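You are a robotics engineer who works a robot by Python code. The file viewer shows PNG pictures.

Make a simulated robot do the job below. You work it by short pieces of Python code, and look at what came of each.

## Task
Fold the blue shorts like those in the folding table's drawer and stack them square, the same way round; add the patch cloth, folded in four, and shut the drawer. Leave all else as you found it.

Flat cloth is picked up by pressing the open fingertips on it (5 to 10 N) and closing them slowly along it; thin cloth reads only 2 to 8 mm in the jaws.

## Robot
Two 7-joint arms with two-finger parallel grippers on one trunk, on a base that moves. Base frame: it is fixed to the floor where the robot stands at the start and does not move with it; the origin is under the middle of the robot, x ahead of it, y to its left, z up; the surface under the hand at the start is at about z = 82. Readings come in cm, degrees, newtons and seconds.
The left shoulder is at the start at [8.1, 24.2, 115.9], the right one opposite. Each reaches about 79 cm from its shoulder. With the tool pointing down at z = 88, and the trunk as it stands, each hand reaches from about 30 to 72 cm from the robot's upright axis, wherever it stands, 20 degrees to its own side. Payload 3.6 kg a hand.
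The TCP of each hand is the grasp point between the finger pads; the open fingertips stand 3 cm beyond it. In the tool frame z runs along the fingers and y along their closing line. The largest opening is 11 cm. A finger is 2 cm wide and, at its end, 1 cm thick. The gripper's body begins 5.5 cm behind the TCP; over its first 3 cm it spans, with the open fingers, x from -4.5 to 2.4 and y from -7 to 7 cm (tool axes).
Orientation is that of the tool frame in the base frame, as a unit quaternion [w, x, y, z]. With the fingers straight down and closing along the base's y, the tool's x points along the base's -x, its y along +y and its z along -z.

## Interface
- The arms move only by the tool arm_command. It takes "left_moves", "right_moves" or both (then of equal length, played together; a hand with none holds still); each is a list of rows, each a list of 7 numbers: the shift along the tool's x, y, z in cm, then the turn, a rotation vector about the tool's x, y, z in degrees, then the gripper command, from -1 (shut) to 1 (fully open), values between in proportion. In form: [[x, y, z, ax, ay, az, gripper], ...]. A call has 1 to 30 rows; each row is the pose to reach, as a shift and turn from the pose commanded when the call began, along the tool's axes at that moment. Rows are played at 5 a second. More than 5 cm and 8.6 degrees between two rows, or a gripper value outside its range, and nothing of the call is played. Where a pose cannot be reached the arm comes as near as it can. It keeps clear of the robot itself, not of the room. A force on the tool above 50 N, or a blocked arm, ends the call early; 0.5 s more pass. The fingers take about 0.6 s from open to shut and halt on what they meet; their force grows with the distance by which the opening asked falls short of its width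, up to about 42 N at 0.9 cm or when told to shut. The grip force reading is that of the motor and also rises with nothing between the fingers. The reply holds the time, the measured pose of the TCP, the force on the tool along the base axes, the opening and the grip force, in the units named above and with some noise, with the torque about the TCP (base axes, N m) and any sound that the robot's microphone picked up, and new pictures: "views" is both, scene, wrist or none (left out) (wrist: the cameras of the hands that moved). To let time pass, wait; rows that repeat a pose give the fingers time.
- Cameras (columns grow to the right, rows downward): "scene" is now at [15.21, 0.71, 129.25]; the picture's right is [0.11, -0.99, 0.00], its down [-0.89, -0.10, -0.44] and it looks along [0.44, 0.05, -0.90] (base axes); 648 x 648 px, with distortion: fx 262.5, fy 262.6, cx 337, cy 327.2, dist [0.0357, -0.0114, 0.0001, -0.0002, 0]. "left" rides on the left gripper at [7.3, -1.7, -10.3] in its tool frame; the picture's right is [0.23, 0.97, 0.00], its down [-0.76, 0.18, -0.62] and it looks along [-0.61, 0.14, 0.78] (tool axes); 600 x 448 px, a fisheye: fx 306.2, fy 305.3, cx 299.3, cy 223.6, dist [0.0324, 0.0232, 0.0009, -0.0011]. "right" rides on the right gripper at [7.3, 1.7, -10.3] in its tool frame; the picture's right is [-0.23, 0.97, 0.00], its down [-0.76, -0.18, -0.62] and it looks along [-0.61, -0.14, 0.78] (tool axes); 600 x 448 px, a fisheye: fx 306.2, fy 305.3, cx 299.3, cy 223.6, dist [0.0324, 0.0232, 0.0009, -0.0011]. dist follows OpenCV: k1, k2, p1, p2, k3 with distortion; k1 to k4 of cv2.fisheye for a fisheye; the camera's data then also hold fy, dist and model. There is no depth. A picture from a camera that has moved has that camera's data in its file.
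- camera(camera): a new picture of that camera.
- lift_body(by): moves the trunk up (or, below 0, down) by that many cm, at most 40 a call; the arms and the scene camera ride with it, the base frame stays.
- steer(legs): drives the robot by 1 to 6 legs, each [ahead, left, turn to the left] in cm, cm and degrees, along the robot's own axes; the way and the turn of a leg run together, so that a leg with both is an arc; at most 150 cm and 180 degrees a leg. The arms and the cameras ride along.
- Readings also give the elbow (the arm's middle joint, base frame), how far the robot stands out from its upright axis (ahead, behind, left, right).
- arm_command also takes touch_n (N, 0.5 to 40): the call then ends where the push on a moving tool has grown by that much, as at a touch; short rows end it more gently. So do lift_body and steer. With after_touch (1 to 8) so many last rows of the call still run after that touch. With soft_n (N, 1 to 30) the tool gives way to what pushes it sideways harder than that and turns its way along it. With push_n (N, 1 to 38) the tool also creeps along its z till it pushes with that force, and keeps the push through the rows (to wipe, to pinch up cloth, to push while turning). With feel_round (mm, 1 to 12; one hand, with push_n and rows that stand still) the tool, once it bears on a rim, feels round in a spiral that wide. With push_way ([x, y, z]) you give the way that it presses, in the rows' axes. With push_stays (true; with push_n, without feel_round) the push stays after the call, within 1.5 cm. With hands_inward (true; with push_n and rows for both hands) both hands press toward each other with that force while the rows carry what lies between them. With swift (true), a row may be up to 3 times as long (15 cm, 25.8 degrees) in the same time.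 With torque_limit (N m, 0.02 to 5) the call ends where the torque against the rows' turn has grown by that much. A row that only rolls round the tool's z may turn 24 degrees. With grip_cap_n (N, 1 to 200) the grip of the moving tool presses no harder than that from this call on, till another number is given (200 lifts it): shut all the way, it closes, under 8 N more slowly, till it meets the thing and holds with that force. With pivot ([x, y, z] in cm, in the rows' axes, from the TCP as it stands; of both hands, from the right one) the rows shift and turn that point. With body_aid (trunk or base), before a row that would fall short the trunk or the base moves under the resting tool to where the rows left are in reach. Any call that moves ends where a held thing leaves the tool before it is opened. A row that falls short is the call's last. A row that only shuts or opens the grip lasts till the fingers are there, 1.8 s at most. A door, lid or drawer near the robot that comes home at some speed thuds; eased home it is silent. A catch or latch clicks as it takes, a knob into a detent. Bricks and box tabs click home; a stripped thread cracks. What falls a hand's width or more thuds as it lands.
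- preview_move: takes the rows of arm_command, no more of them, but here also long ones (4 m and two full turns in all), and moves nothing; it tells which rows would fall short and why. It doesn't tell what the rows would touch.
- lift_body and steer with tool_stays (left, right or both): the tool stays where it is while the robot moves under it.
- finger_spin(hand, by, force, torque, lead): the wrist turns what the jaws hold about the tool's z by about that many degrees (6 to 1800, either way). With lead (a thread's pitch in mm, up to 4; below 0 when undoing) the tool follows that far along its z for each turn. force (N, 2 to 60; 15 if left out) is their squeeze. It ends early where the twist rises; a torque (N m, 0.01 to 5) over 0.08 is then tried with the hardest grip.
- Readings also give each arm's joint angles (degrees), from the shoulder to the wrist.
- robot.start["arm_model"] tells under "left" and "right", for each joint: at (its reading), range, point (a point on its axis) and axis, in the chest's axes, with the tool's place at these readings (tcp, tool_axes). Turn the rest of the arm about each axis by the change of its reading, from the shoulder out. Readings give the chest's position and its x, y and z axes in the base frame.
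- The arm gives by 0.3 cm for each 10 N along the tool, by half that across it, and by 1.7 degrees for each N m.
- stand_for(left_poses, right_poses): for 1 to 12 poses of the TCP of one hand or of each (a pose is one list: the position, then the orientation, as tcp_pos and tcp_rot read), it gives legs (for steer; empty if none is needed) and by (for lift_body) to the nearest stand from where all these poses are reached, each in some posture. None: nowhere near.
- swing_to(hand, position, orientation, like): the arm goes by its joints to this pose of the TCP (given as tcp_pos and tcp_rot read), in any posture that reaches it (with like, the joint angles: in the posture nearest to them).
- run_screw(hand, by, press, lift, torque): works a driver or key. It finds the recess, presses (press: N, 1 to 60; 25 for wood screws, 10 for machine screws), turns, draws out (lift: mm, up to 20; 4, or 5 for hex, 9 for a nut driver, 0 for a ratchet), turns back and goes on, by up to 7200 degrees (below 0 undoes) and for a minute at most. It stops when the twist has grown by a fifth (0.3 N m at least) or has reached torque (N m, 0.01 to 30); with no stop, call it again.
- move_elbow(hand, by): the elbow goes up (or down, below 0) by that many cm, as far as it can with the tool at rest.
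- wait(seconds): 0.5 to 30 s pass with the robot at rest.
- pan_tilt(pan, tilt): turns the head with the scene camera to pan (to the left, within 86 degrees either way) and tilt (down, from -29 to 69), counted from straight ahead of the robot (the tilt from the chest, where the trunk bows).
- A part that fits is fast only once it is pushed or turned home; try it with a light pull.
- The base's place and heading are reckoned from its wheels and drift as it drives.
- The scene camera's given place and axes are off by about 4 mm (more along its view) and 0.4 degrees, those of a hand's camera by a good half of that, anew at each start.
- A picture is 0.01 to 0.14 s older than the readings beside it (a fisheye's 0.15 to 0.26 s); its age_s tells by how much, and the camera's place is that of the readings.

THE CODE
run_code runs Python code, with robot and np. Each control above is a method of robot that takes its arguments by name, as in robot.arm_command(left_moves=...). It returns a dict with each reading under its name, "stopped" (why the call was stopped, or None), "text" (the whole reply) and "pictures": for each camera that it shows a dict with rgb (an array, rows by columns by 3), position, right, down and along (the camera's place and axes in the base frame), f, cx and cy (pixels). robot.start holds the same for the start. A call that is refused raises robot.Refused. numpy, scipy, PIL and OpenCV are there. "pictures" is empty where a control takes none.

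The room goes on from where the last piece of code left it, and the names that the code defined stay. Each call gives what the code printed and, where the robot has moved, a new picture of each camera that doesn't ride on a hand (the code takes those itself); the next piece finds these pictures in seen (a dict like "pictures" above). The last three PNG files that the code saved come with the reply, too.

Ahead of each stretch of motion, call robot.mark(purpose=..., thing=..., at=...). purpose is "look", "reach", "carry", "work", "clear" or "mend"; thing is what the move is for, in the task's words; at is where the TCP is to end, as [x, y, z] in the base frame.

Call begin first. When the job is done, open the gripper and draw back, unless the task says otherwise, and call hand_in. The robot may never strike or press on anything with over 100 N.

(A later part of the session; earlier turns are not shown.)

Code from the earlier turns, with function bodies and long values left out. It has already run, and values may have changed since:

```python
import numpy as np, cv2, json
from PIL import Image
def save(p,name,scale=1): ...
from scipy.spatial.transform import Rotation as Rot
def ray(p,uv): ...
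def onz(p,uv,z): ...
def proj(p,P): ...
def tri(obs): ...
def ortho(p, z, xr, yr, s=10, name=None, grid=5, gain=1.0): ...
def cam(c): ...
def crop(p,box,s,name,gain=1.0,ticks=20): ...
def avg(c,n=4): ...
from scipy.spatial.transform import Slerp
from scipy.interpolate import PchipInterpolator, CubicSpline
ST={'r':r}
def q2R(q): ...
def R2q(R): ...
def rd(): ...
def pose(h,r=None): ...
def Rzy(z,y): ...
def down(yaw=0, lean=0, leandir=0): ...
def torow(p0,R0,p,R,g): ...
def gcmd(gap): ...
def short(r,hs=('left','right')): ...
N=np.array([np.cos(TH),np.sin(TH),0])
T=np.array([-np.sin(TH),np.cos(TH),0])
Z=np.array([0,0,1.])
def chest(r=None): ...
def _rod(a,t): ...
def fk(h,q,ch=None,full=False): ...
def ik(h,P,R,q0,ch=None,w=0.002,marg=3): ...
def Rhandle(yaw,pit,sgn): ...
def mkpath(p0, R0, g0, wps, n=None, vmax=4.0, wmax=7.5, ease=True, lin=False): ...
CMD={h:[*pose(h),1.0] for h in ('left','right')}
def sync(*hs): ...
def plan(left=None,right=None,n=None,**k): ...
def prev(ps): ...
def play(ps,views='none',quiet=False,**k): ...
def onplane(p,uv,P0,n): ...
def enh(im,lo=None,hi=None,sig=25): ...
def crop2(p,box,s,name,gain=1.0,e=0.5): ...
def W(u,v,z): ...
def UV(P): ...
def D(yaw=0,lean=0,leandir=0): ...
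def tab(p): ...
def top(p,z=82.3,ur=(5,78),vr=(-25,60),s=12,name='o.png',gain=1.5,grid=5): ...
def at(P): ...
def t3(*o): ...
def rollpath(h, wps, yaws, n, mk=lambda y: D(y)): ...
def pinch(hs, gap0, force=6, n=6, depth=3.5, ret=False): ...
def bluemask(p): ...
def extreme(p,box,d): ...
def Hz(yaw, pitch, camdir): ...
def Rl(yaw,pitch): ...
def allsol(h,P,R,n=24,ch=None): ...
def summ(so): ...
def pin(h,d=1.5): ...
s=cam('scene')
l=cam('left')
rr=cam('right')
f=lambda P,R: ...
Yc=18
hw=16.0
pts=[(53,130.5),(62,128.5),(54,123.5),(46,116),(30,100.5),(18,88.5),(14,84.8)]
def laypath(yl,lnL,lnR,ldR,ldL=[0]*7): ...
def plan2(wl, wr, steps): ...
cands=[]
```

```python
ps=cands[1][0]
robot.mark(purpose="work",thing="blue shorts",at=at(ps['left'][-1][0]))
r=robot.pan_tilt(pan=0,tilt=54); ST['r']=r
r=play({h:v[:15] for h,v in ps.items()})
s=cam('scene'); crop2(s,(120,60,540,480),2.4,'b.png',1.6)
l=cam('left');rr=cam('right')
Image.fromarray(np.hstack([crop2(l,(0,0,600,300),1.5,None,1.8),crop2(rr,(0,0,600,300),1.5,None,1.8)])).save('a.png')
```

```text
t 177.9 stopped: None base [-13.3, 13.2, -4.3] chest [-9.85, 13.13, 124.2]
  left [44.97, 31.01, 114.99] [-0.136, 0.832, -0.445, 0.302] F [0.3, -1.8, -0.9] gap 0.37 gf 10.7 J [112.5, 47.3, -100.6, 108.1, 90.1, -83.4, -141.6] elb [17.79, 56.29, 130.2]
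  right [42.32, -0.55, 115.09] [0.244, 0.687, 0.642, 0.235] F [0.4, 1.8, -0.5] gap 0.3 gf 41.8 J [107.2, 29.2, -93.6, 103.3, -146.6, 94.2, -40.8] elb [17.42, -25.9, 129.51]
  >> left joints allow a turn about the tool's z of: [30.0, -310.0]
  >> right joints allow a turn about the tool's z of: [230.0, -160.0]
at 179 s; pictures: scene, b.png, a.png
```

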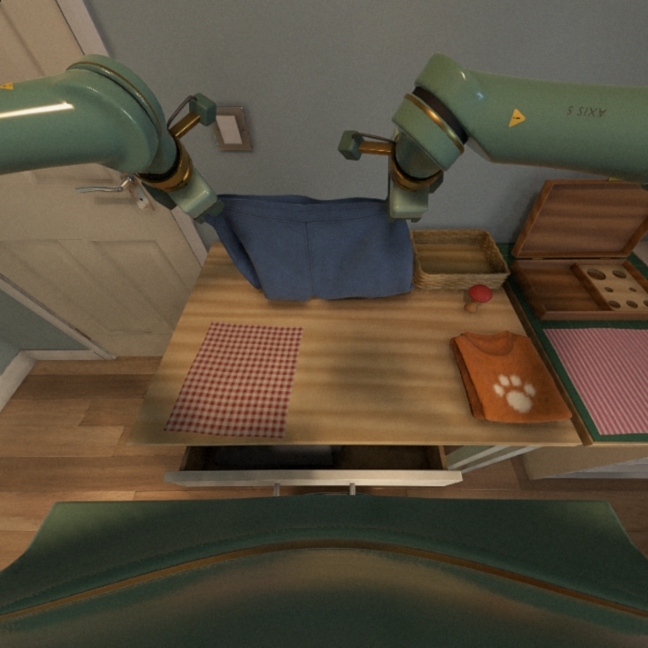

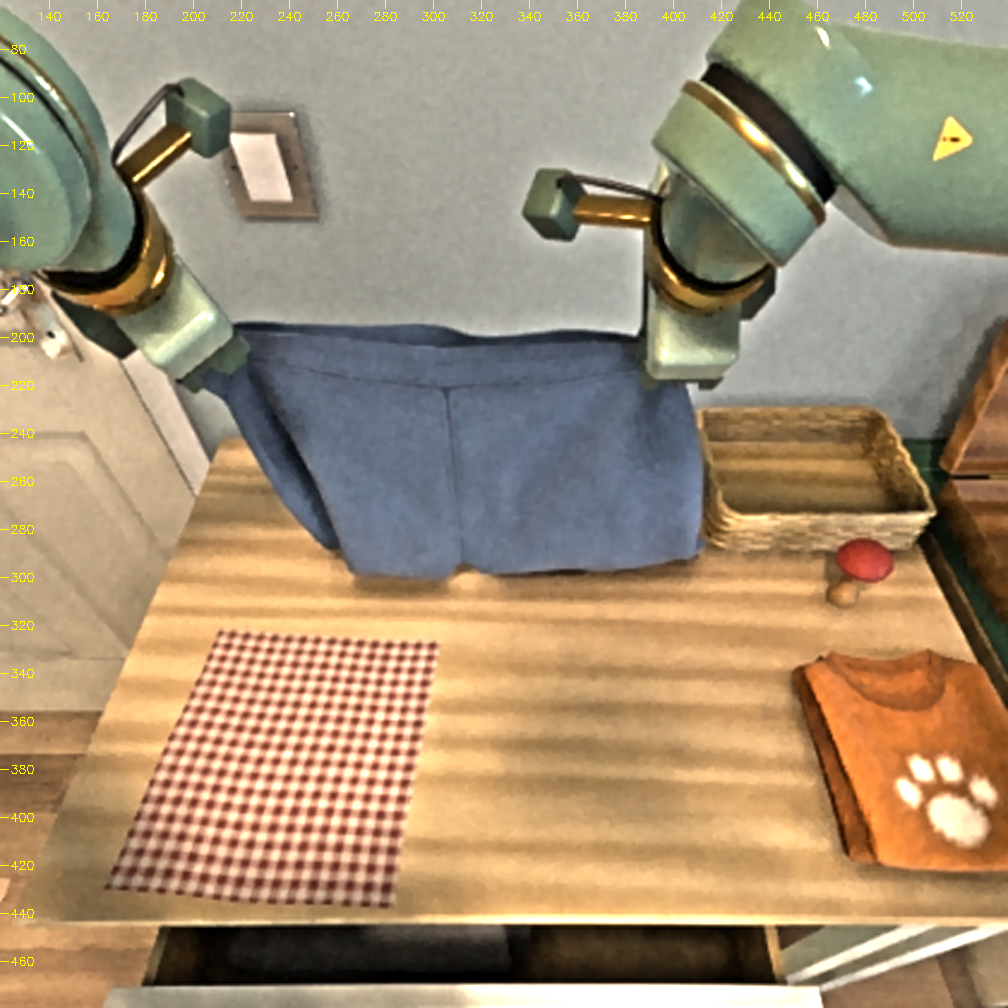

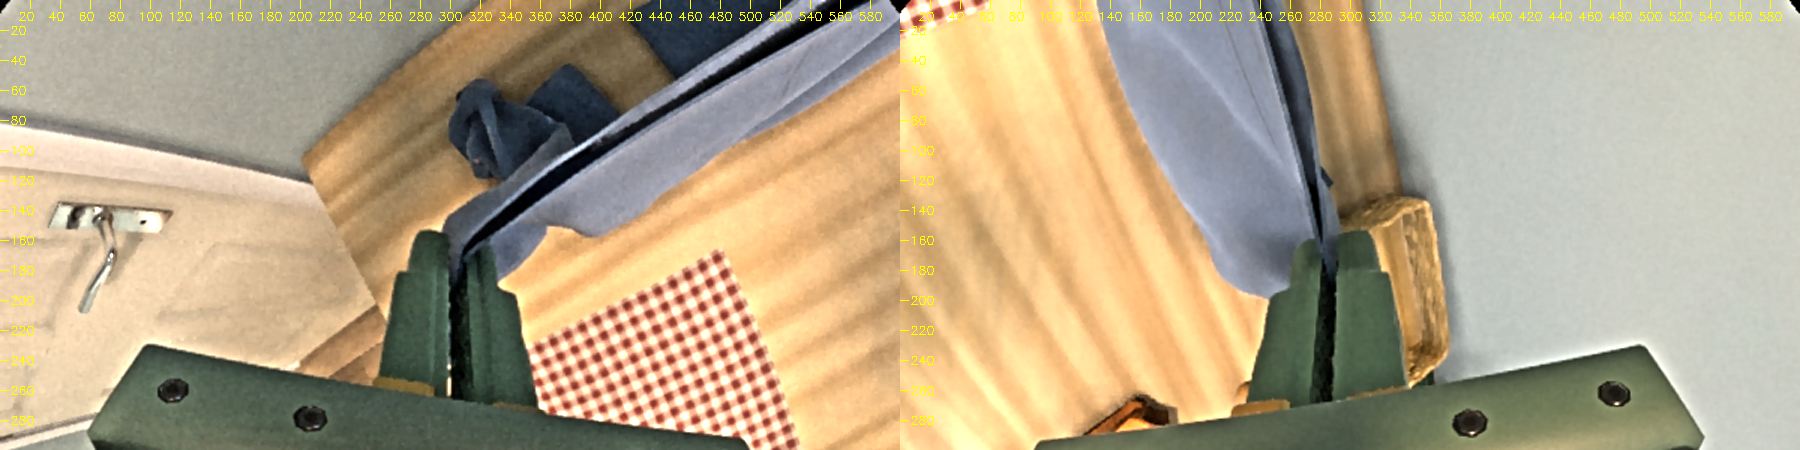

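```python
r=play({h:v[15:] for h,v in ps.items()})
S12=avg('scene',4); top(S12,83,name='o.png')
crop2(S12,(150,230,470,480),3.2,'b.png',1.6)
```

```text
t 182.7 stopped: None base [-13.3, 13.2, -4.3] chest [-9.9, 13.11, 124.29]
  left [15.93, 33.11, 86.25] [-0.086, 0.835, -0.521, 0.154] F [1.7, -1.5, 0.0] gap 0.37 gf 10.6 J [75.6, 54.3, -125.0, 141.1, 46.2, -90.7, -107.3] elb [13.9, 59.61, 115.59]
  right [13.45, 1.46, 86.72] [0.018, 0.729, 0.681, 0.068] F [0.8, 0.6, 0.2] gap 0.3 gf 42.2 J [72.3, 33.4, -110.0, 131.4, -162.9, 93.1, -11.9] elb [13.91, -27.81, 112.19]
  >> left joints allow a turn about the tool's z of: [80.0, -360.0]
  >> right joints allow a turn about the tool's z of: [180.0, -210.0]
at 183 s; pictures: scene, o.png, b.png
```

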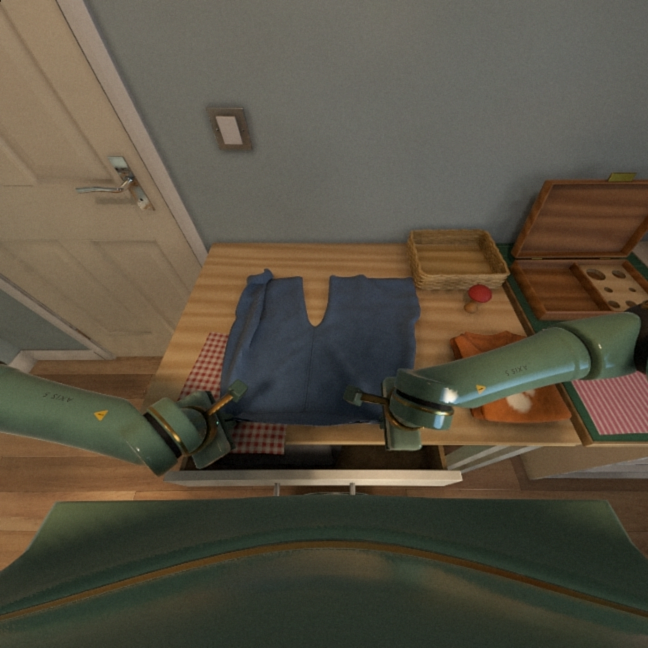

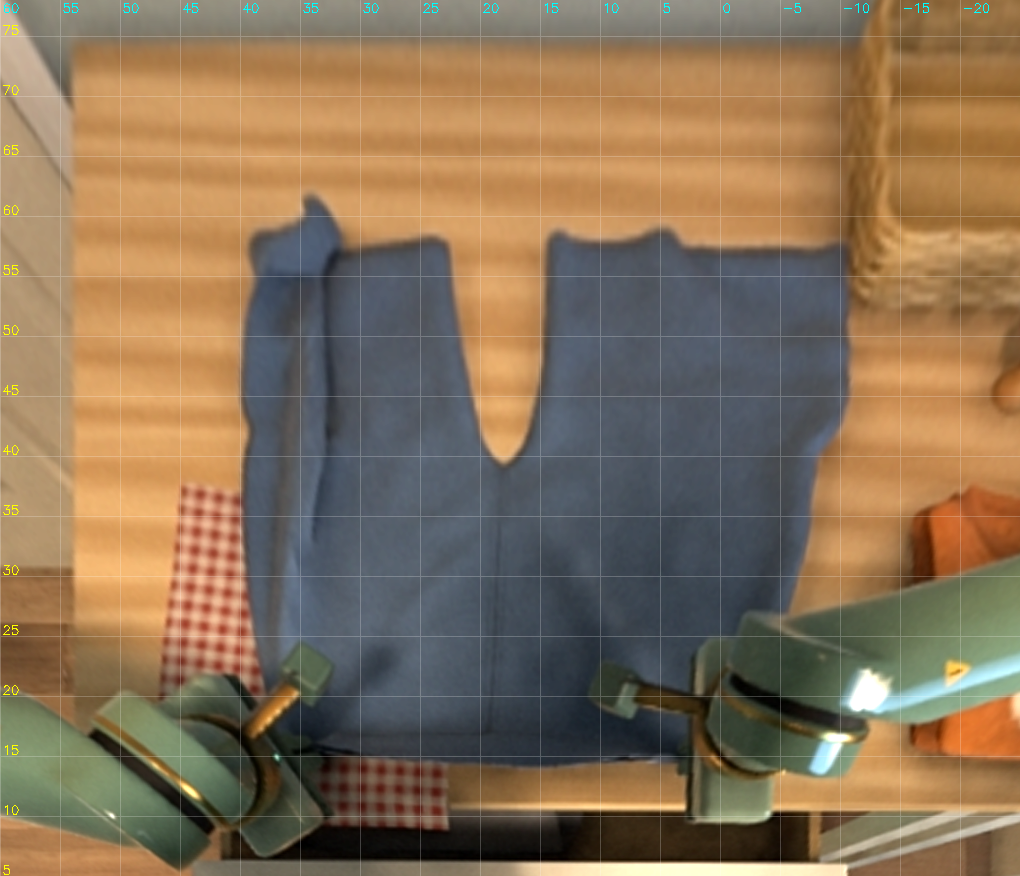

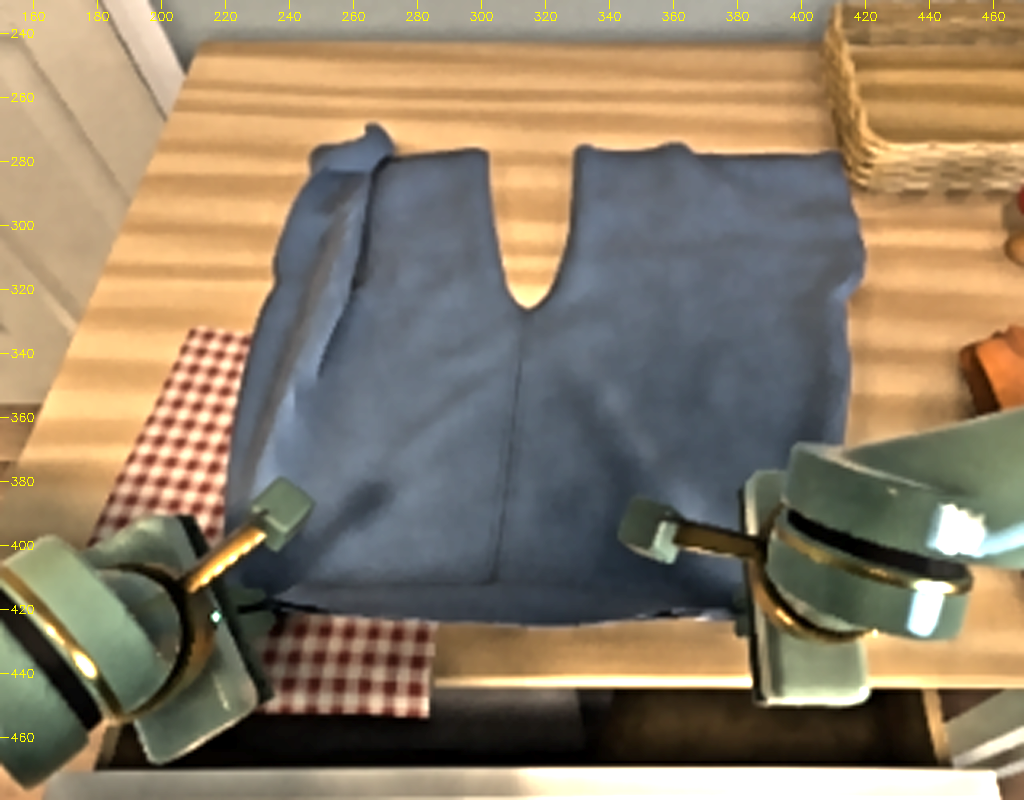

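```python
def chest_for(u,v,hd,dz=0):
    r=ST['r']; bx,by,bh=r['robot x, y, heading']; c,C=chest(r)
    c0=Rot.from_euler('z',-bh,degrees=True).apply(c-np.array([bx,by,0])); C0=Rot.from_euler('z',-bh,degrees=True).as_matrix()@C
    if dz:
        c0=c0+np.array([-0.3*dz,0,dz]); C0=Rot.from_euler('y',-0.485*dz,degrees=True).as_matrix()@C0
    Rz=Rot.from_euler('z',hd-4,degrees=True)
    return Rz.apply(c0)+W(u,v,0),Rz.as_matrix()@C0
print(UV([*ST['r']['robot x, y, heading'][:2],0]))
qr=np.array([100,20,-100,70,-125,90,-10.]); ql=np.array(ST['r']['left_joint angles'])
for (u,v,hd,dz) in ((-14,12,0,0),(-13,26,0,-8),(-13,26,12,-8),(-13,22,20,-8),(-13,30,10,-8),(-13,22,25,-8)):
    ch=chest_for(u,v,hd,dz); print((u,v,hd,dz))
    for P,R in ((W(55,37,85),D(-180,25,20)),(W(55,37,85),D(-180,40,20)),(W(55,18,109),D(-180,40,10)),(W(55,-6,87),D(-180,25,0))):
        q,e=ik('right',P,R,qr,ch); print('  R',UV(P),round(e,1),q.round(0),UV(fk('right',q,ch,True)[2][3]).round(0))
    q=ql
    for P,R in ((W(14,34,86),D(120,20,0)),(W(15,18,101),D(50,20,-20)),(W(15,3,88),D(0,20,-60)),(W(15,3,88),D(-30,20,-60))):
        q,e=ik('left',P,R,q,ch); print('  L',UV(P),round(e,1),q.round(0),UV(fk('left',q,ch,True)[2][3]).round(0))
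```

```text
[-14.19  12.24   0.  ]
(-14, 12, 0, 0)
  R [55. 37. 85.] 14.2 [  71.  -20.  -90.   29. -139.   41.   51.] [ 17.   1. 112.]
  R [55. 37. 85.] 12.6 [  68.  -20.  -90.   29. -154.   33.   64.] [ 16.   1. 111.]
  R [ 55.  18. 109.] 0.0 [  95.  -10.  -90.   38. -137.   69.   37.] [ 22.  -4. 124.]
  R [55. -6. 87.] 0.0 [  76.    9.  -91.   31. -125.   57.   14.] [ 21. -14. 114.]
  L [14. 34. 86.] 0.0 [  76.   54. -125.  140.   46.  -88. -109.] [ 10.  60. 116.]
  L [ 15.  18. 101.] 0.9 [ 101.   21. -107.  141.   93.  -98. -156.] [ 21.  45. 126.]
  L [15.  3. 88.] 2.7 [ 113.  -20. -143.  115.   35.  -36. -169.] [ 19.  24. 130.]
  L [15.  3. 88.] 6.8 [ 121.  -20. -144.  117.    4.  -21. -169.] [ 18.  24. 134.]
(-13, 26, 0, -8)
  R [55. 37. 85.] 2.6 [  84.  -20.  -90.   21. -128.   60.   31.] [ 22.  15. 108.]
  R [55. 37. 85.] 0.0 [  82.  -20.  -92.   23. -137.   48.   45.] [ 22.  15. 107.]
  R [ 55.  18. 109.] 0.0 [ 105.   21.  -83.   76. -141.   85.   34.] [ 25.  -6. 119.]
  R [55. -6. 87.] 0.0 [  87.   39.  -89.   63. -126.   66.   12.] [ 20. -15. 110.]
  L [14. 34. 86.] 1.3 [  92.   13. -117.  141.   87. -113.  -69.] [ 25.  55. 111.]
  L [ 15.  18. 101.] 0.0 [ 100.   -7.  -84.  124.  119. -127. -137.] [ 25.  44. 116.]
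  L [15.  3. 88.] 10.0 [  56.  -20.  -85.  107.  102. -161. -169.] [15. 37. 97.]
  L [15.  3. 88.] 15.3 [  67.  -20.  -96.  115.  107. -161. -169.] [ 19.  37. 101.]
(-13, 26, 12, -8)
  R [55. 37. 85.] 0.0 [  85.    0.  -90.   41. -135.   69.   41.] [ 29.  13. 108.]
  R [55. 37. 85.] 0.0 [  78.    8.  -83.   59. -161.   65.   58.] [ 28.   9. 105.]
  R [ 55.  18. 109.] 0.0 [ 105.   41.  -84.   93. -145.   91.   39.] [ 28.  -8. 119.]
  R [55. -6. 87.] 0.0 [  86.   61.  -92.   79. -127.   64.   20.] [ 22. -18. 112.]
  L [14. 34. 86.] 0.0 [  92.    8. -114.  136.   84. -109.  -84.] [ 19.  60. 110.]
  L [ 15.  18. 101.] 0.0 [  98.  -16.  -84.  116.  114. -123. -151.] [ 20.  47. 116.]
  L [15.  3. 88.] 12.7 [ 113.  -20. -125.  111.   23.  -30. -169.] [ 20.  45. 121.]
  L [15.  3. 88.] 4.6 [  66.  -20.  -93.   95. -161.   92. -138.] [ 15.  43. 100.]
(-13, 22, 20, -8)
  R [55. 37. 85.] 0.0 [  85.    9.  -89.   49. -140.   73.   48.] [ 31.  11. 108.]
  R [55. 37. 85.] 0.0 [  80.   15.  -87.   65. -161.   67.   66.] [ 32.   7. 106.]
  R [ 55.  18. 109.] 0.0 [ 106.   48.  -85.   99. -148.   95.   43.] [ 31. -10. 119.]
  R [55. -6. 87.] 0.0 [  88.   72.  -96.   90. -130.   63.   30.] [ 24. -21. 113.]
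  L [14. 34. 86.] 0.0 [  90.   12. -112.  135.   80. -105.  -98.] [ 13.  62. 110.]
  L [ 15.  18. 101.] 0.0 [ 100.  -14.  -84.  118.  112. -118. -160.] [ 17.  48. 116.]
  L [15.  3. 88.] 15.3 [  52.  -20.  -93.  117.  101. -161. -169.] [ 8. 41. 95.]
  L [15.  3. 88.] 20.9 [  63.  -20. -102.  126.  103. -161. -169.] [11. 43. 98.]
(-13, 30, 10, -8)
  R [55. 37. 85.] 0.0 [  84.    5.  -89.   49. -137.   70.   40.] [ 29.  13. 108.]
  R [55. 37. 85.] 0.0 [  77.   12.  -82.   65. -161.   65.   56.] [ 28.   9. 104.]
  R [ 55.  18. 109.] 0.0 [ 104.   44.  -83.   93. -143.   88.   36.] [ 26.  -7. 118.]
  R [55. -6. 87.] 0.0 [  86.   61.  -91.   74. -122.   62.   13.] [ 20. -15. 112.]
  L [14. 34. 86.] 0.0 [  92.    1. -113.  132.   87. -109.  -79.] [ 21.  59. 111.]
  L [ 15.  18. 101.] 0.1 [ 112.  -20.  -90.  109.  112. -103. -157.] [ 20.  47. 122.]
  L [15.  3. 88.] 14.3 [ 108.  -20. -124.  107.   22.  -31. -169.] [ 21.  48. 119.]
  L [15.  3. 88.] 6.8 [  64.  -20.  -92.   92. -161.   86. -136.] [15. 46. 99.]
(-13, 22, 25, -8)
  R [55. 37. 85.] 0.0 [  84.   19.  -87.   60. -144.   76.   52.] [ 34.   9. 108.]
  R [55. 37. 85.] 0.0 [  82.   24.  -91.   73. -161.   69.   72.] [ 34.   6. 107.]
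  R [ 55.  18. 109.] 0.0 [ 107.   57.  -85.  104. -149.   97.   44.] [ 32. -10. 119.]
  R [55. -6. 87.] 0.0 [  90.   80. -100.   93. -129.   61.   32.] [ 24. -21. 114.]
  L [14. 34. 86.] 0.0 [  89.    9. -110.  132.   80. -103. -104.] [ 10.  62. 109.]
  L [ 15.  18. 101.] 0.0 [  99.  -18.  -84.  115.  111. -117. -165.] [ 15.  48. 116.]
  L [15.  3. 88.] 17.3 [  50.  -20.  -95.  120.  100. -161. -169.] [ 6. 43. 94.]
  L [15.  3. 88.] 22.9 [  61.  -20. -103.  128.  101. -161. -169.] [ 9. 44. 98.]
at 183 s; pictures: none, as the robot has not moved
```

```python
for (u,v,hd,dz) in ((-14,12,35,0),(-14,12,45,0),(-14,18,35,0),(-14,20,30,0),(-14,12,35,-8)):
    ch=chest_for(u,v,hd,dz); print((u,v,hd,dz))
    for P,R in ((W(56,35,86),D(-180,30,30)),(W(56,35,86),D(-180,45,30))):
        q,e=ik('right',P,R,qr,ch); print('  R',UV(P),round(e,1),q.round(0),UV(fk('right',q,ch,True)[2][3]).round(0))
    q,e=ik('left',*CMD['left'][:2],ql,ch); print('  L',round(e,1),q.round(0))
Rid=Rzy(N,np.cross(N,T))  # ideal: z=+u, x=+v
print(Rid.as_matrix().round(1))
for (u,v,hd,dz) in ((-14,12,0,0),(-14,12,-12,0),(-14,12,-25,0)):
    ch=chest_for(u,v,hd,dz); best=[]
    for yw in (-40,-20,0,20):
      for ln,ld in ((0,0),(25,0),(25,-60),(45,0),(45,-45)):
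        R=D(yw,ln,ld); q=ql
        for a in (0.35,0.7,1):
            Ra=Slerp([0,1],Rot.concatenate([D(120,20,0),R]))(a); q,e=ik('left',W(15,34-31*a,88+12*np.sin(np.pi*a)),Ra,q,ch)
        if e<0.1: best.append((round(np.degrees((Rid.inv()*R).magnitude())),yw,ln,ld,q.round(0).tolist()))
    print((u,v,hd)); [print('   ',b) for b in sorted(best)[:3]]
```

```text
(-14, 12, 35, 0)
  R [56. 35. 86.] 0.0 [  74.    9.  -87.   25. -128.   50.   48.] [ 29.  11. 113.]
  R [56. 35. 86.] 0.0 [  67.   18.  -82.   46. -161.   45.   78.] [ 30.   5. 110.]
  L 0.0 [  80.   20. -115.  116.   63.  -77. -141.]
(-14, 12, 45, 0)
  R [56. 35. 86.] 0.0 [  69.   33.  -81.   54. -144.   58.   63.] [ 35.   6. 112.]
  R [56. 35. 86.] 0.0 [  76.   37. -104.   65. -161.   45.  103.] [ 36.   5. 114.]
  L 0.0 [  79.   11. -112.  108.   67.  -75. -152.]
(-14, 18, 35, 0)
  R [56. 35. 86.] 0.0 [  70.   26.  -82.   51. -142.   57.   56.] [ 32.   8. 112.]
  R [56. 35. 86.] 0.0 [  71.   31.  -95.   63. -161.   44.   90.] [ 33.   5. 112.]
  L 0.0 [  77.   11. -114.  115.   65.  -85. -132.]
(-14, 20, 30, 0)
  R [56. 35. 86.] 0.0 [  71.   20.  -83.   46. -138.   55.   52.] [ 31.   9. 112.]
  R [56. 35. 86.] 0.0 [  67.   26.  -85.   59. -161.   44.   79.] [ 31.   5. 110.]
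  L 0.0 [  76.   11. -114.  117.   65.  -89. -124.]
(-14, 12, 35, -8)
  R [56. 35. 86.] 0.0 [  82.   24.  -83.   59. -145.   70.   58.] [ 35.   5. 107.]
  R [56. 35. 86.] 0.0 [  81.   30.  -90.   71. -161.   60.   82.] [ 36.   2. 107.]
  L 0.0 [  91.   21. -109.  129.   76.  -89. -133.]
[[ 0.1  0.   1. ]
 [ 1.   0.  -0.1]
 [ 0.   1.   0. ]]
(-14, 12, 0)
    (116, 20, 45, 0, [78.0, -20.0, -126.0, 104.0, 78.0, -125.0, -158.0])
    (125, 0, 45, -45, [93.0, -12.0, -137.0, 118.0, 35.0, -81.0, -169.0])
    (141, 20, 25, -60, [105.0, -15.0, -136.0, 113.0, 51.0, -46.0, -169.0])
(-14, 12, -12)
    (98, 0, 45, 0, [88.0, -20.0, -132.0, 110.0, 88.0, -121.0, -162.0])
    (116, 20, 45, 0, [88.0, -20.0, -132.0, 110.0, 88.0, -121.0, -142.0])
    (122, 20, 25, 0, [86.0, -6.0, -121.0, 112.0, 84.0, -105.0, -166.0])
(-14, 12, -25)
    (82, -20, 45, 0, [95.0, -20.0, -138.0, 116.0, 95.0, -114.0, -168.0])
    (98, 0, 45, 0, [95.0, -20.0, -138.0, 116.0, 95.0, -114.0, -148.0])
    (107, 0, 25, 0, [108.0, -16.0, -139.0, 120.0, 84.0, -75.0, -169.0])
at 183 s; pictures: none, as the robot has not moved
```

```python
p,R,g=CMD['right']
tg=W(43,-7,99)
ps=plan(right=[(p+W(0.5,-1.5,7),D(-95,5,20),gcmd(5)),(tg,D(-200,28,0),gcmd(6))],vmax=3.5)
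ps['right']=[(p+W(-0.8,0,-0.4),R,-1),(p+W(-1.2,0,-0.4),R,gcmd(4))]+ps['right']
t=prev(ps);print(len(ps['right']),t)
if 'every row' in t:
    robot.mark(purpose="reach",thing="blue shorts' left hem corner",at=at(W(54,35,90)))
    r=play(ps)
    S13=avg('scene',4); top(S13,83,name='o.png')
    r=robot.steer(legs=[[0,5,35]],tool_stays='left'); short(r); sync('right')
    print(UV(pose('right')[0]),UV(pose('left')[0]),UV([*r['robot x, y, heading'][:2],0]))
    rr=avg('right',4); crop2(rr,(0,0,600,330),1.8,'a.png',1.8)
    S14=avg('scene',4); crop2(S14,(300,200,560,420),4,'b.png',1.6)
```

```text
19 every row is in reach
t 187.1 stopped: None base [-13.3, 13.2, -4.3] chest [-9.91, 13.1, 124.33]
  right [42.03, -9.57, 99.25] [-0.034, 0.95, -0.204, 0.235] F [0.1, 0.1, 0.2] gap 5.96 gf 0.1 J [78.4, 39.3, -80.7, 98.0, -153.6, 89.9, 54.1] elb [13.8, -30.4, 116.79]
  >> right joints allow a turn about the tool's z of: [120.0, -260.0]
t 192.6 stopped: None base [-14.9, 17.79, 31.8] chest [-11.54, 19.99, 124.33]
  left [15.73, 33.59, 86.27] [-0.087, 0.84, -0.513, 0.152] F [1.1, 0.2, -0.1] gap 0.37 gf 10.6 J [79.7, 10.2, -114.8, 112.2, 65.5, -80.8, -134.4] elb [1.03, 59.71, 114.3]
  right [43.81, 32.29, 99.21] [-0.106, 0.966, 0.101, 0.213] F [0.7, -0.1, 0.1] gap 5.96 gf 0.1 J [78.4, 39.2, -80.8, 98.0, -153.8, 89.9, 54.1] elb [33.19, -1.2, 116.81]
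[41.45 35.27 99.21] [13.35 34.61 86.27] [-16.1   16.71   0.  ]
at 193 s; pictures: scene, o.png, a.png, b.png
```

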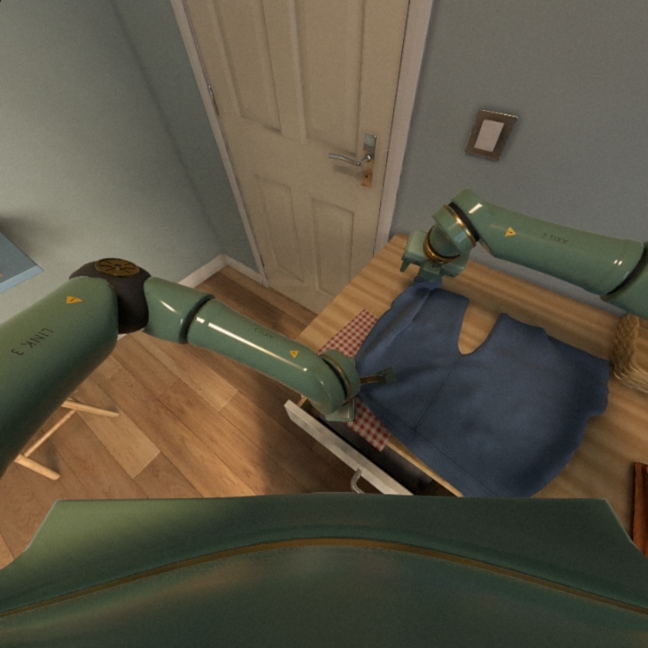

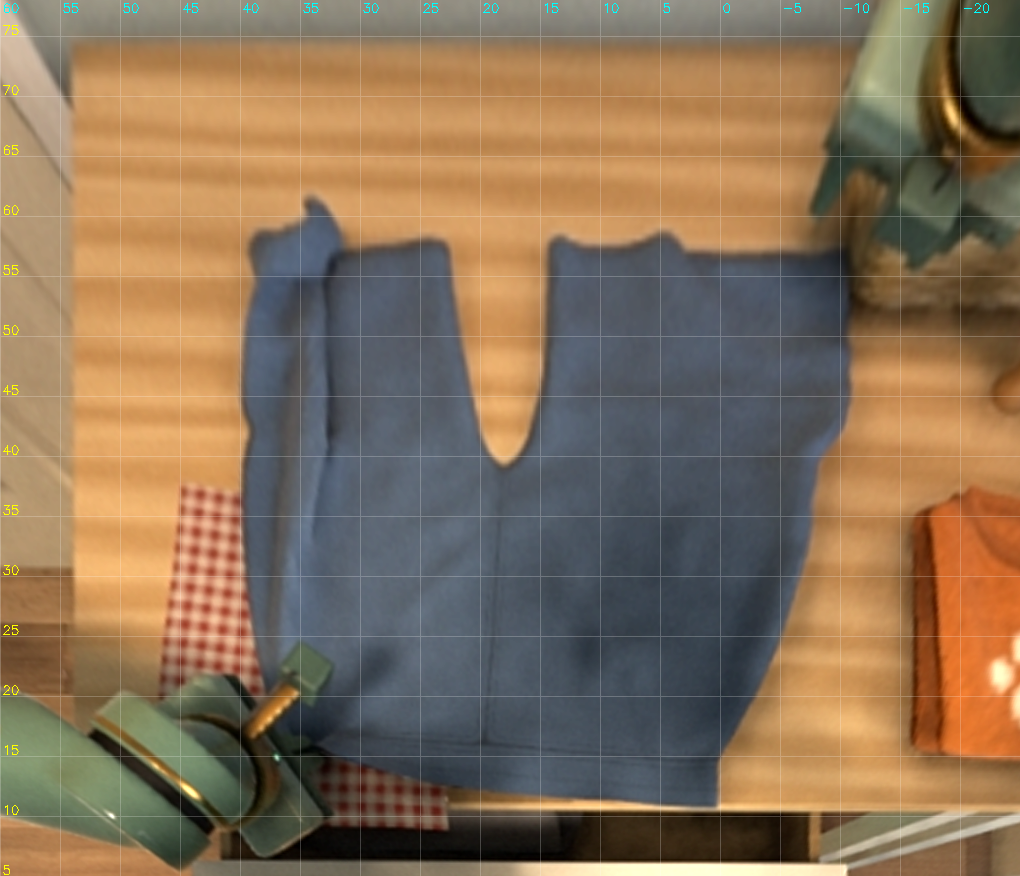

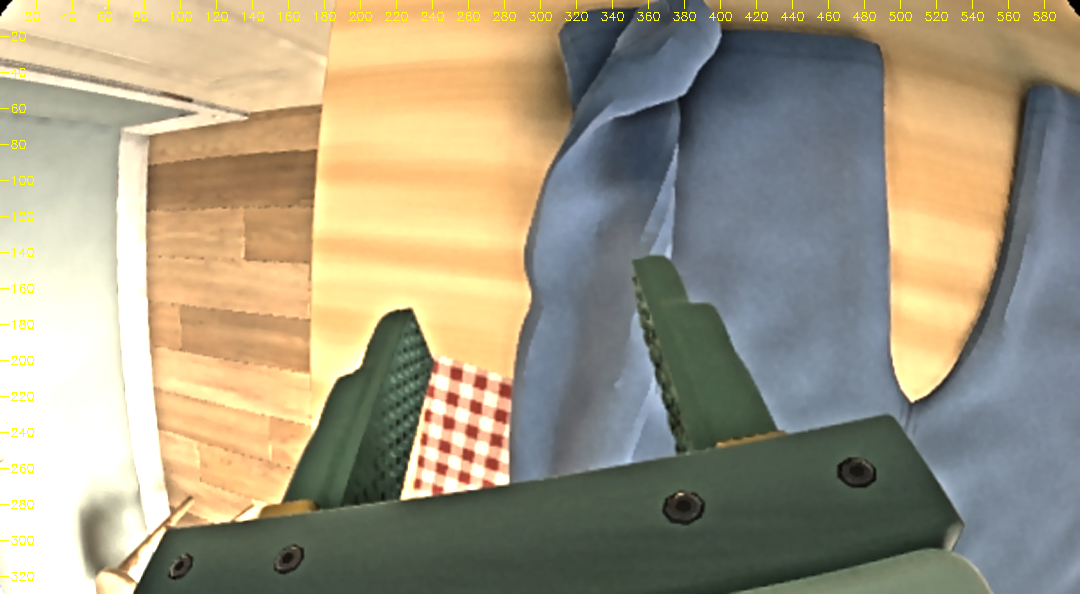

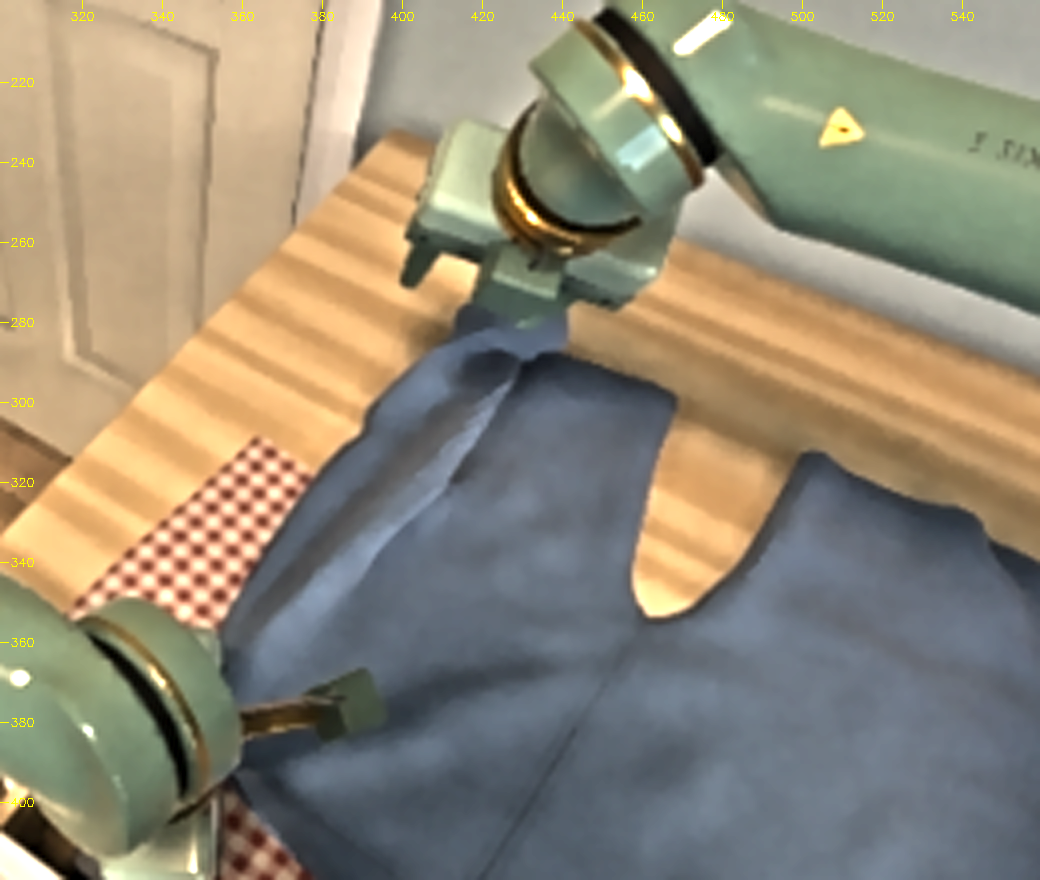

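```python
tg=W(54,33.5,96)
ps=plan(right=[(tg,D(-175,32,20),gcmd(6))],vmax=3); t=prev(ps);print(t)
print(prev(plan(right=[(tg,D(-175,32,20),gcmd(6)),(W(56,34,86.5),D(-175,36,20),gcmd(6))],vmax=3)))
if 'every row' in t:
    r=play(ps)
    rr2=avg('right',8); crop2(rr2,(180,20,480,280),3.6,'a.png',1.7)
    crop2(rr,(270,0,430,140),6,'b.png',1.7)
    crop2(S13,(225,255,315,345),10,'c.png',1.7)
```

```text
every row is in reach
every row is in reach
t 194.1 stopped: None base [-14.9, 17.78, 31.8] chest [-11.55, 20.09, 124.25]
  right [56.19, 29.71, 95.97] [-0.074, 0.961, 0.011, 0.265] F [0.1, 0.1, 0.3] gap 5.96 gf 0.0 J [79.5, 34.3, -84.2, 70.5, -150.3, 75.5, 53.9] elb [33.21, 1.5, 116.71]
  >> right joints allow a turn about the tool's z of: [120.0, -250.0]
at 194 s; pictures: scene, a.png, b.png, c.png
```

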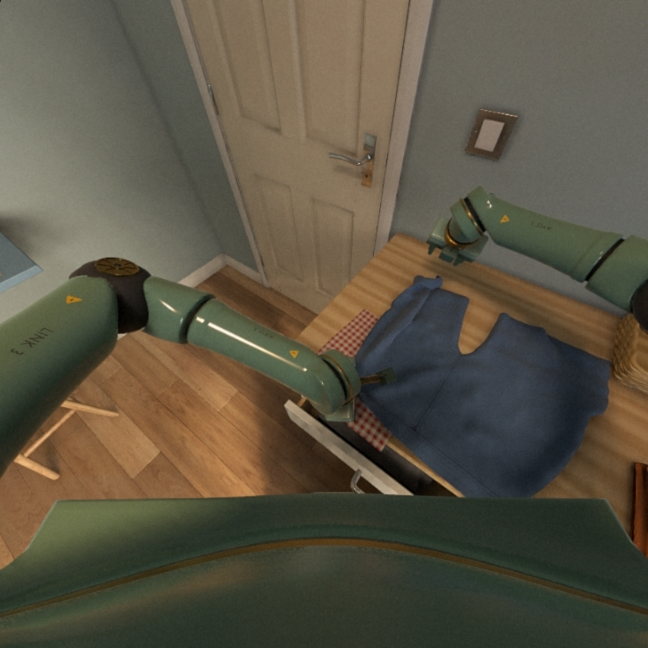

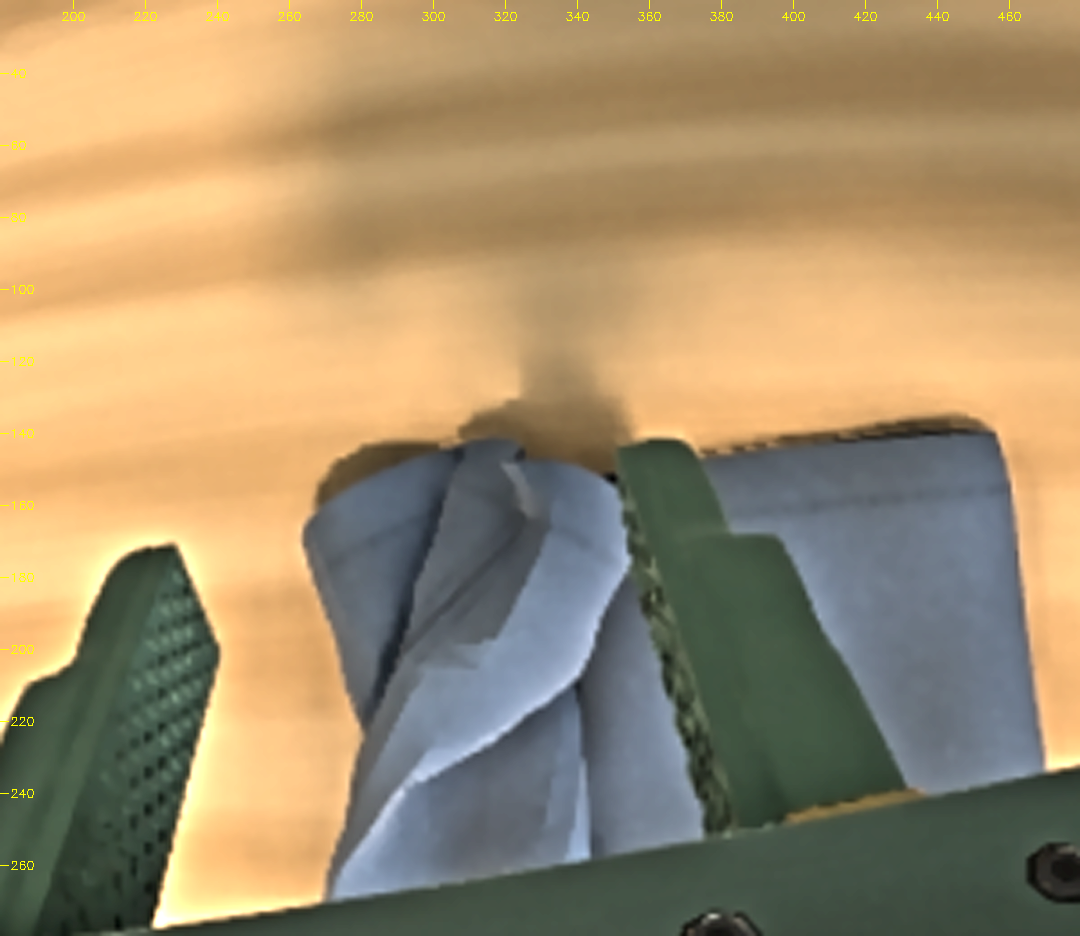

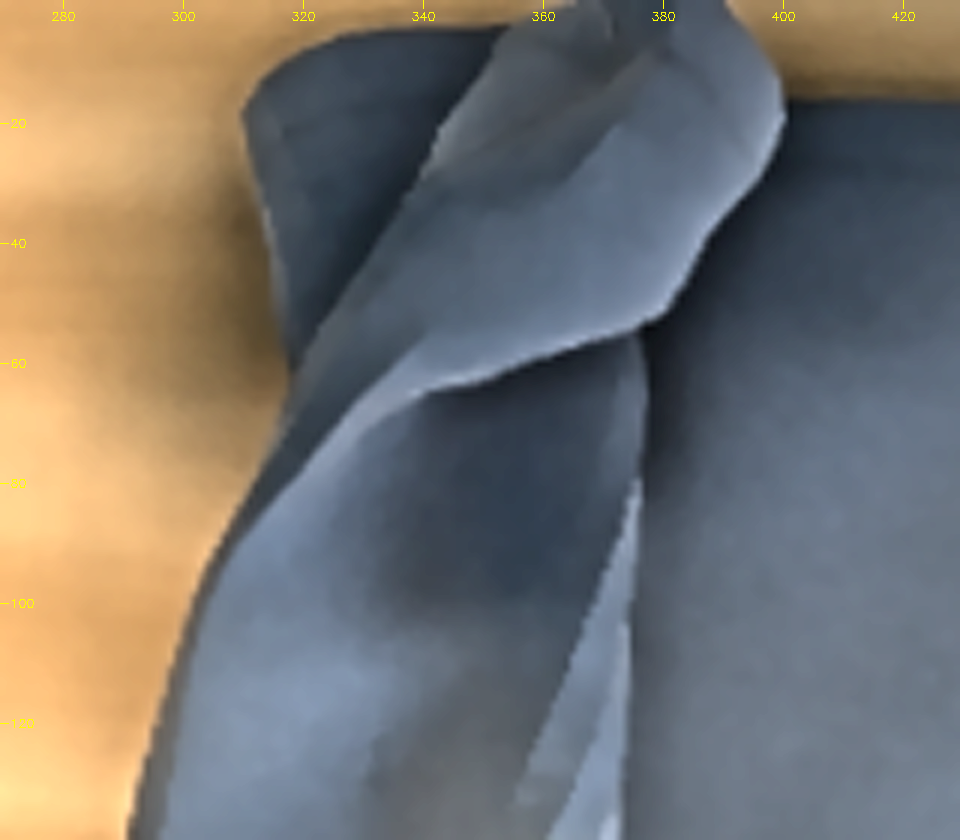

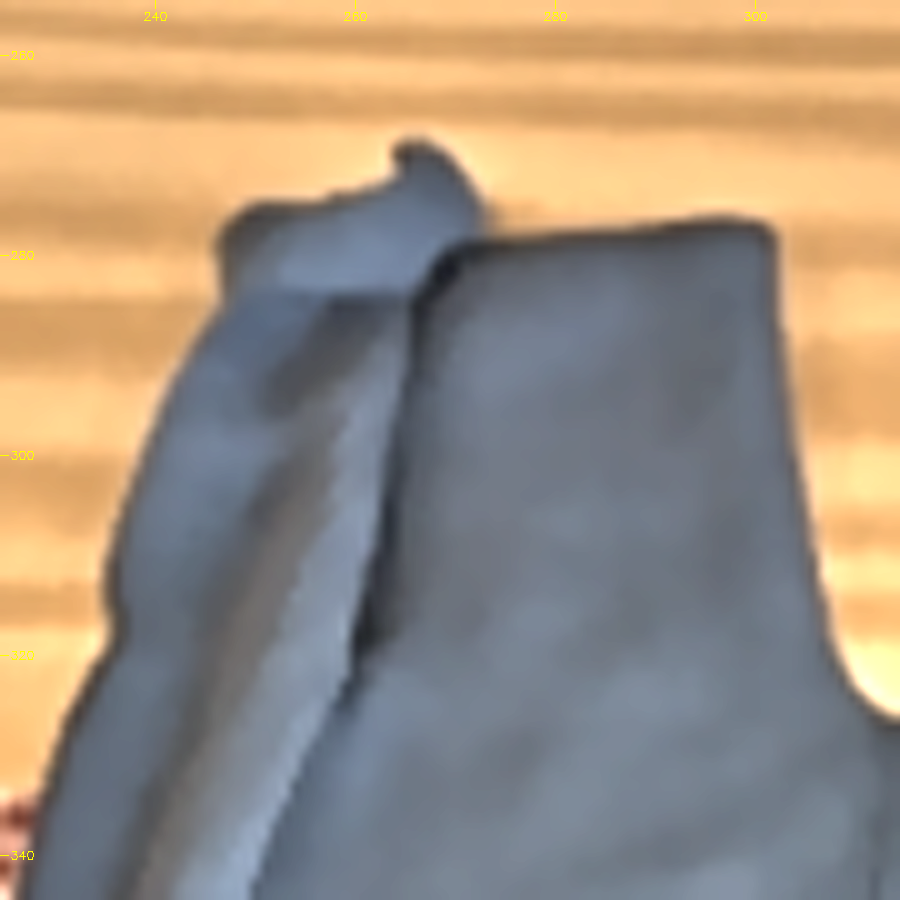

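```python
S15=avg('scene',8)
crop2(S15,(395,260,475,320),12,'a.png',1.7)
crop2(rr2,(255,125,375,245),8,'b.png',1.6)
print('top',t3((rr2,(319,148)),(S13,(264.5,269.5))))
print('right bulge',t3((rr2,(354,172)),(rr,(399,20))),t3((rr2,(354,172)),(S13,(272.5,277))))
print('kink',t3((rr2,(340,208)),(rr,(378,52))),t3((rr2,(295,236)),(rr,(340,65))))
print('left fold',t3((rr2,(264,170)),(rr,(310,19))))
print('seam end',t3((rr2,(328,163)),(rr,(379,9))))
print('inner hem corner',t3((rr2,(456,141)),(rr,(488,25))))
```

```text
top (array([57.5 , 33.79, 86.25]), array([0.55, 0.55]))
right bulge (array([55.49, 31.95, 85.15]), array([0.06, 0.06])) (array([55.64, 31.47, 84.98]), array([0.56, 0.56]))
kink (array([52.72, 33.39, 84.1 ]), array([0.04, 0.04])) (array([50.84, 36.5 , 85.97]), array([0.2, 0.2]))
left fold (array([56.25, 40.23, 82.25]), array([0.01, 0.01]))
seam end (array([56.26, 33.75, 85.4 ]), array([0.14, 0.14]))
inner hem corner (array([57.8 , 23.36, 81.8 ]), array([0.01, 0.01]))
at 194 s; pictures: a.png, b.png
```

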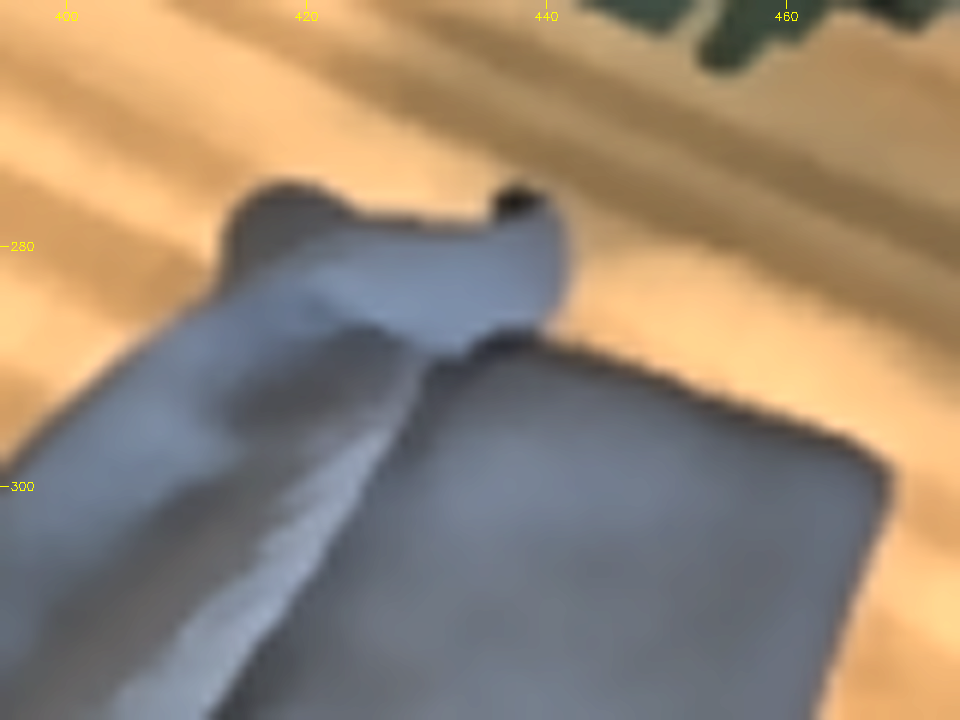

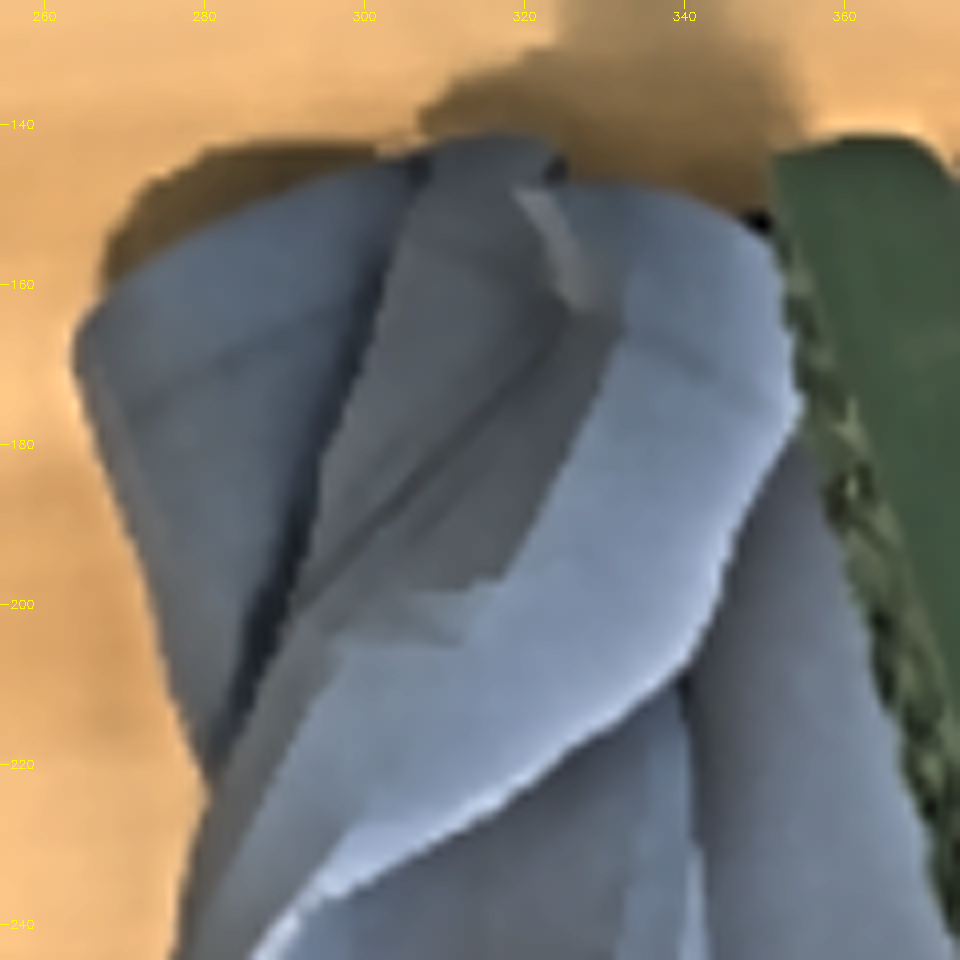

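```python
RDp=D(-178,34,15); zt=RDp.apply([0,0,1])
tip=W(56.7,33.9,84.0); GD=tip-3*zt; print(UV(GD),UV(RDp.apply([0,1,0])))
ps=plan(right=[(GD+3.5*Z,RDp,gcmd(5.5)),(GD,RDp,gcmd(5.5))],vmax=2); t=prev(ps);print(t)
robot.mark(purpose="reach",thing="blue shorts' left hem corner",at=at(GD))
if 'every row' in t:
    r=play(ps)
    a=cam('right')
    r=play({'right':[(GD,RDp,gcmd(g)) for g in (4,2.6,1.3,0,0)]})
    b=cam('right'); Image.fromarray(np.hstack([crop2(a,(160,60,420,280),3,None,1.7),crop2(b,(160,60,420,280),3,None,1.7)])).save('a.png')
```

```text
[55.08 33.47 86.49] [ 0.07 -0.99 -0.13]
every row is in reach
t 195.8 stopped: None base [-14.9, 17.78, 31.8] chest [-11.57, 20.06, 124.28]
  right [57.24, 29.51, 86.52] [-0.061, 0.956, -0.016, 0.285] F [0.3, 0.1, 0.3] gap 5.59 gf 0.0 J [73.7, 26.5, -91.7, 54.6, -149.8, 60.2, 65.0] elb [31.7, 5.21, 112.99]
  >> right joints allow a turn about the tool's z of: [110.0, -260.0]
t 198.2 stopped: None base [-14.9, 17.79, 31.8] chest [-11.58, 20.07, 124.28]
  right [57.28, 29.52, 86.57] [-0.062, 0.956, -0.017, 0.286] F [0.4, 0.3, 1.9] gap 0.33 gf 41.7 J [73.7, 26.5, -91.6, 54.7, -149.9, 60.1, 65.1] elb [31.69, 5.12, 112.99]
  >> right joints allow a turn about the tool's z of: [110.0, -260.0]
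at 198 s; pictures: scene, a.png
```

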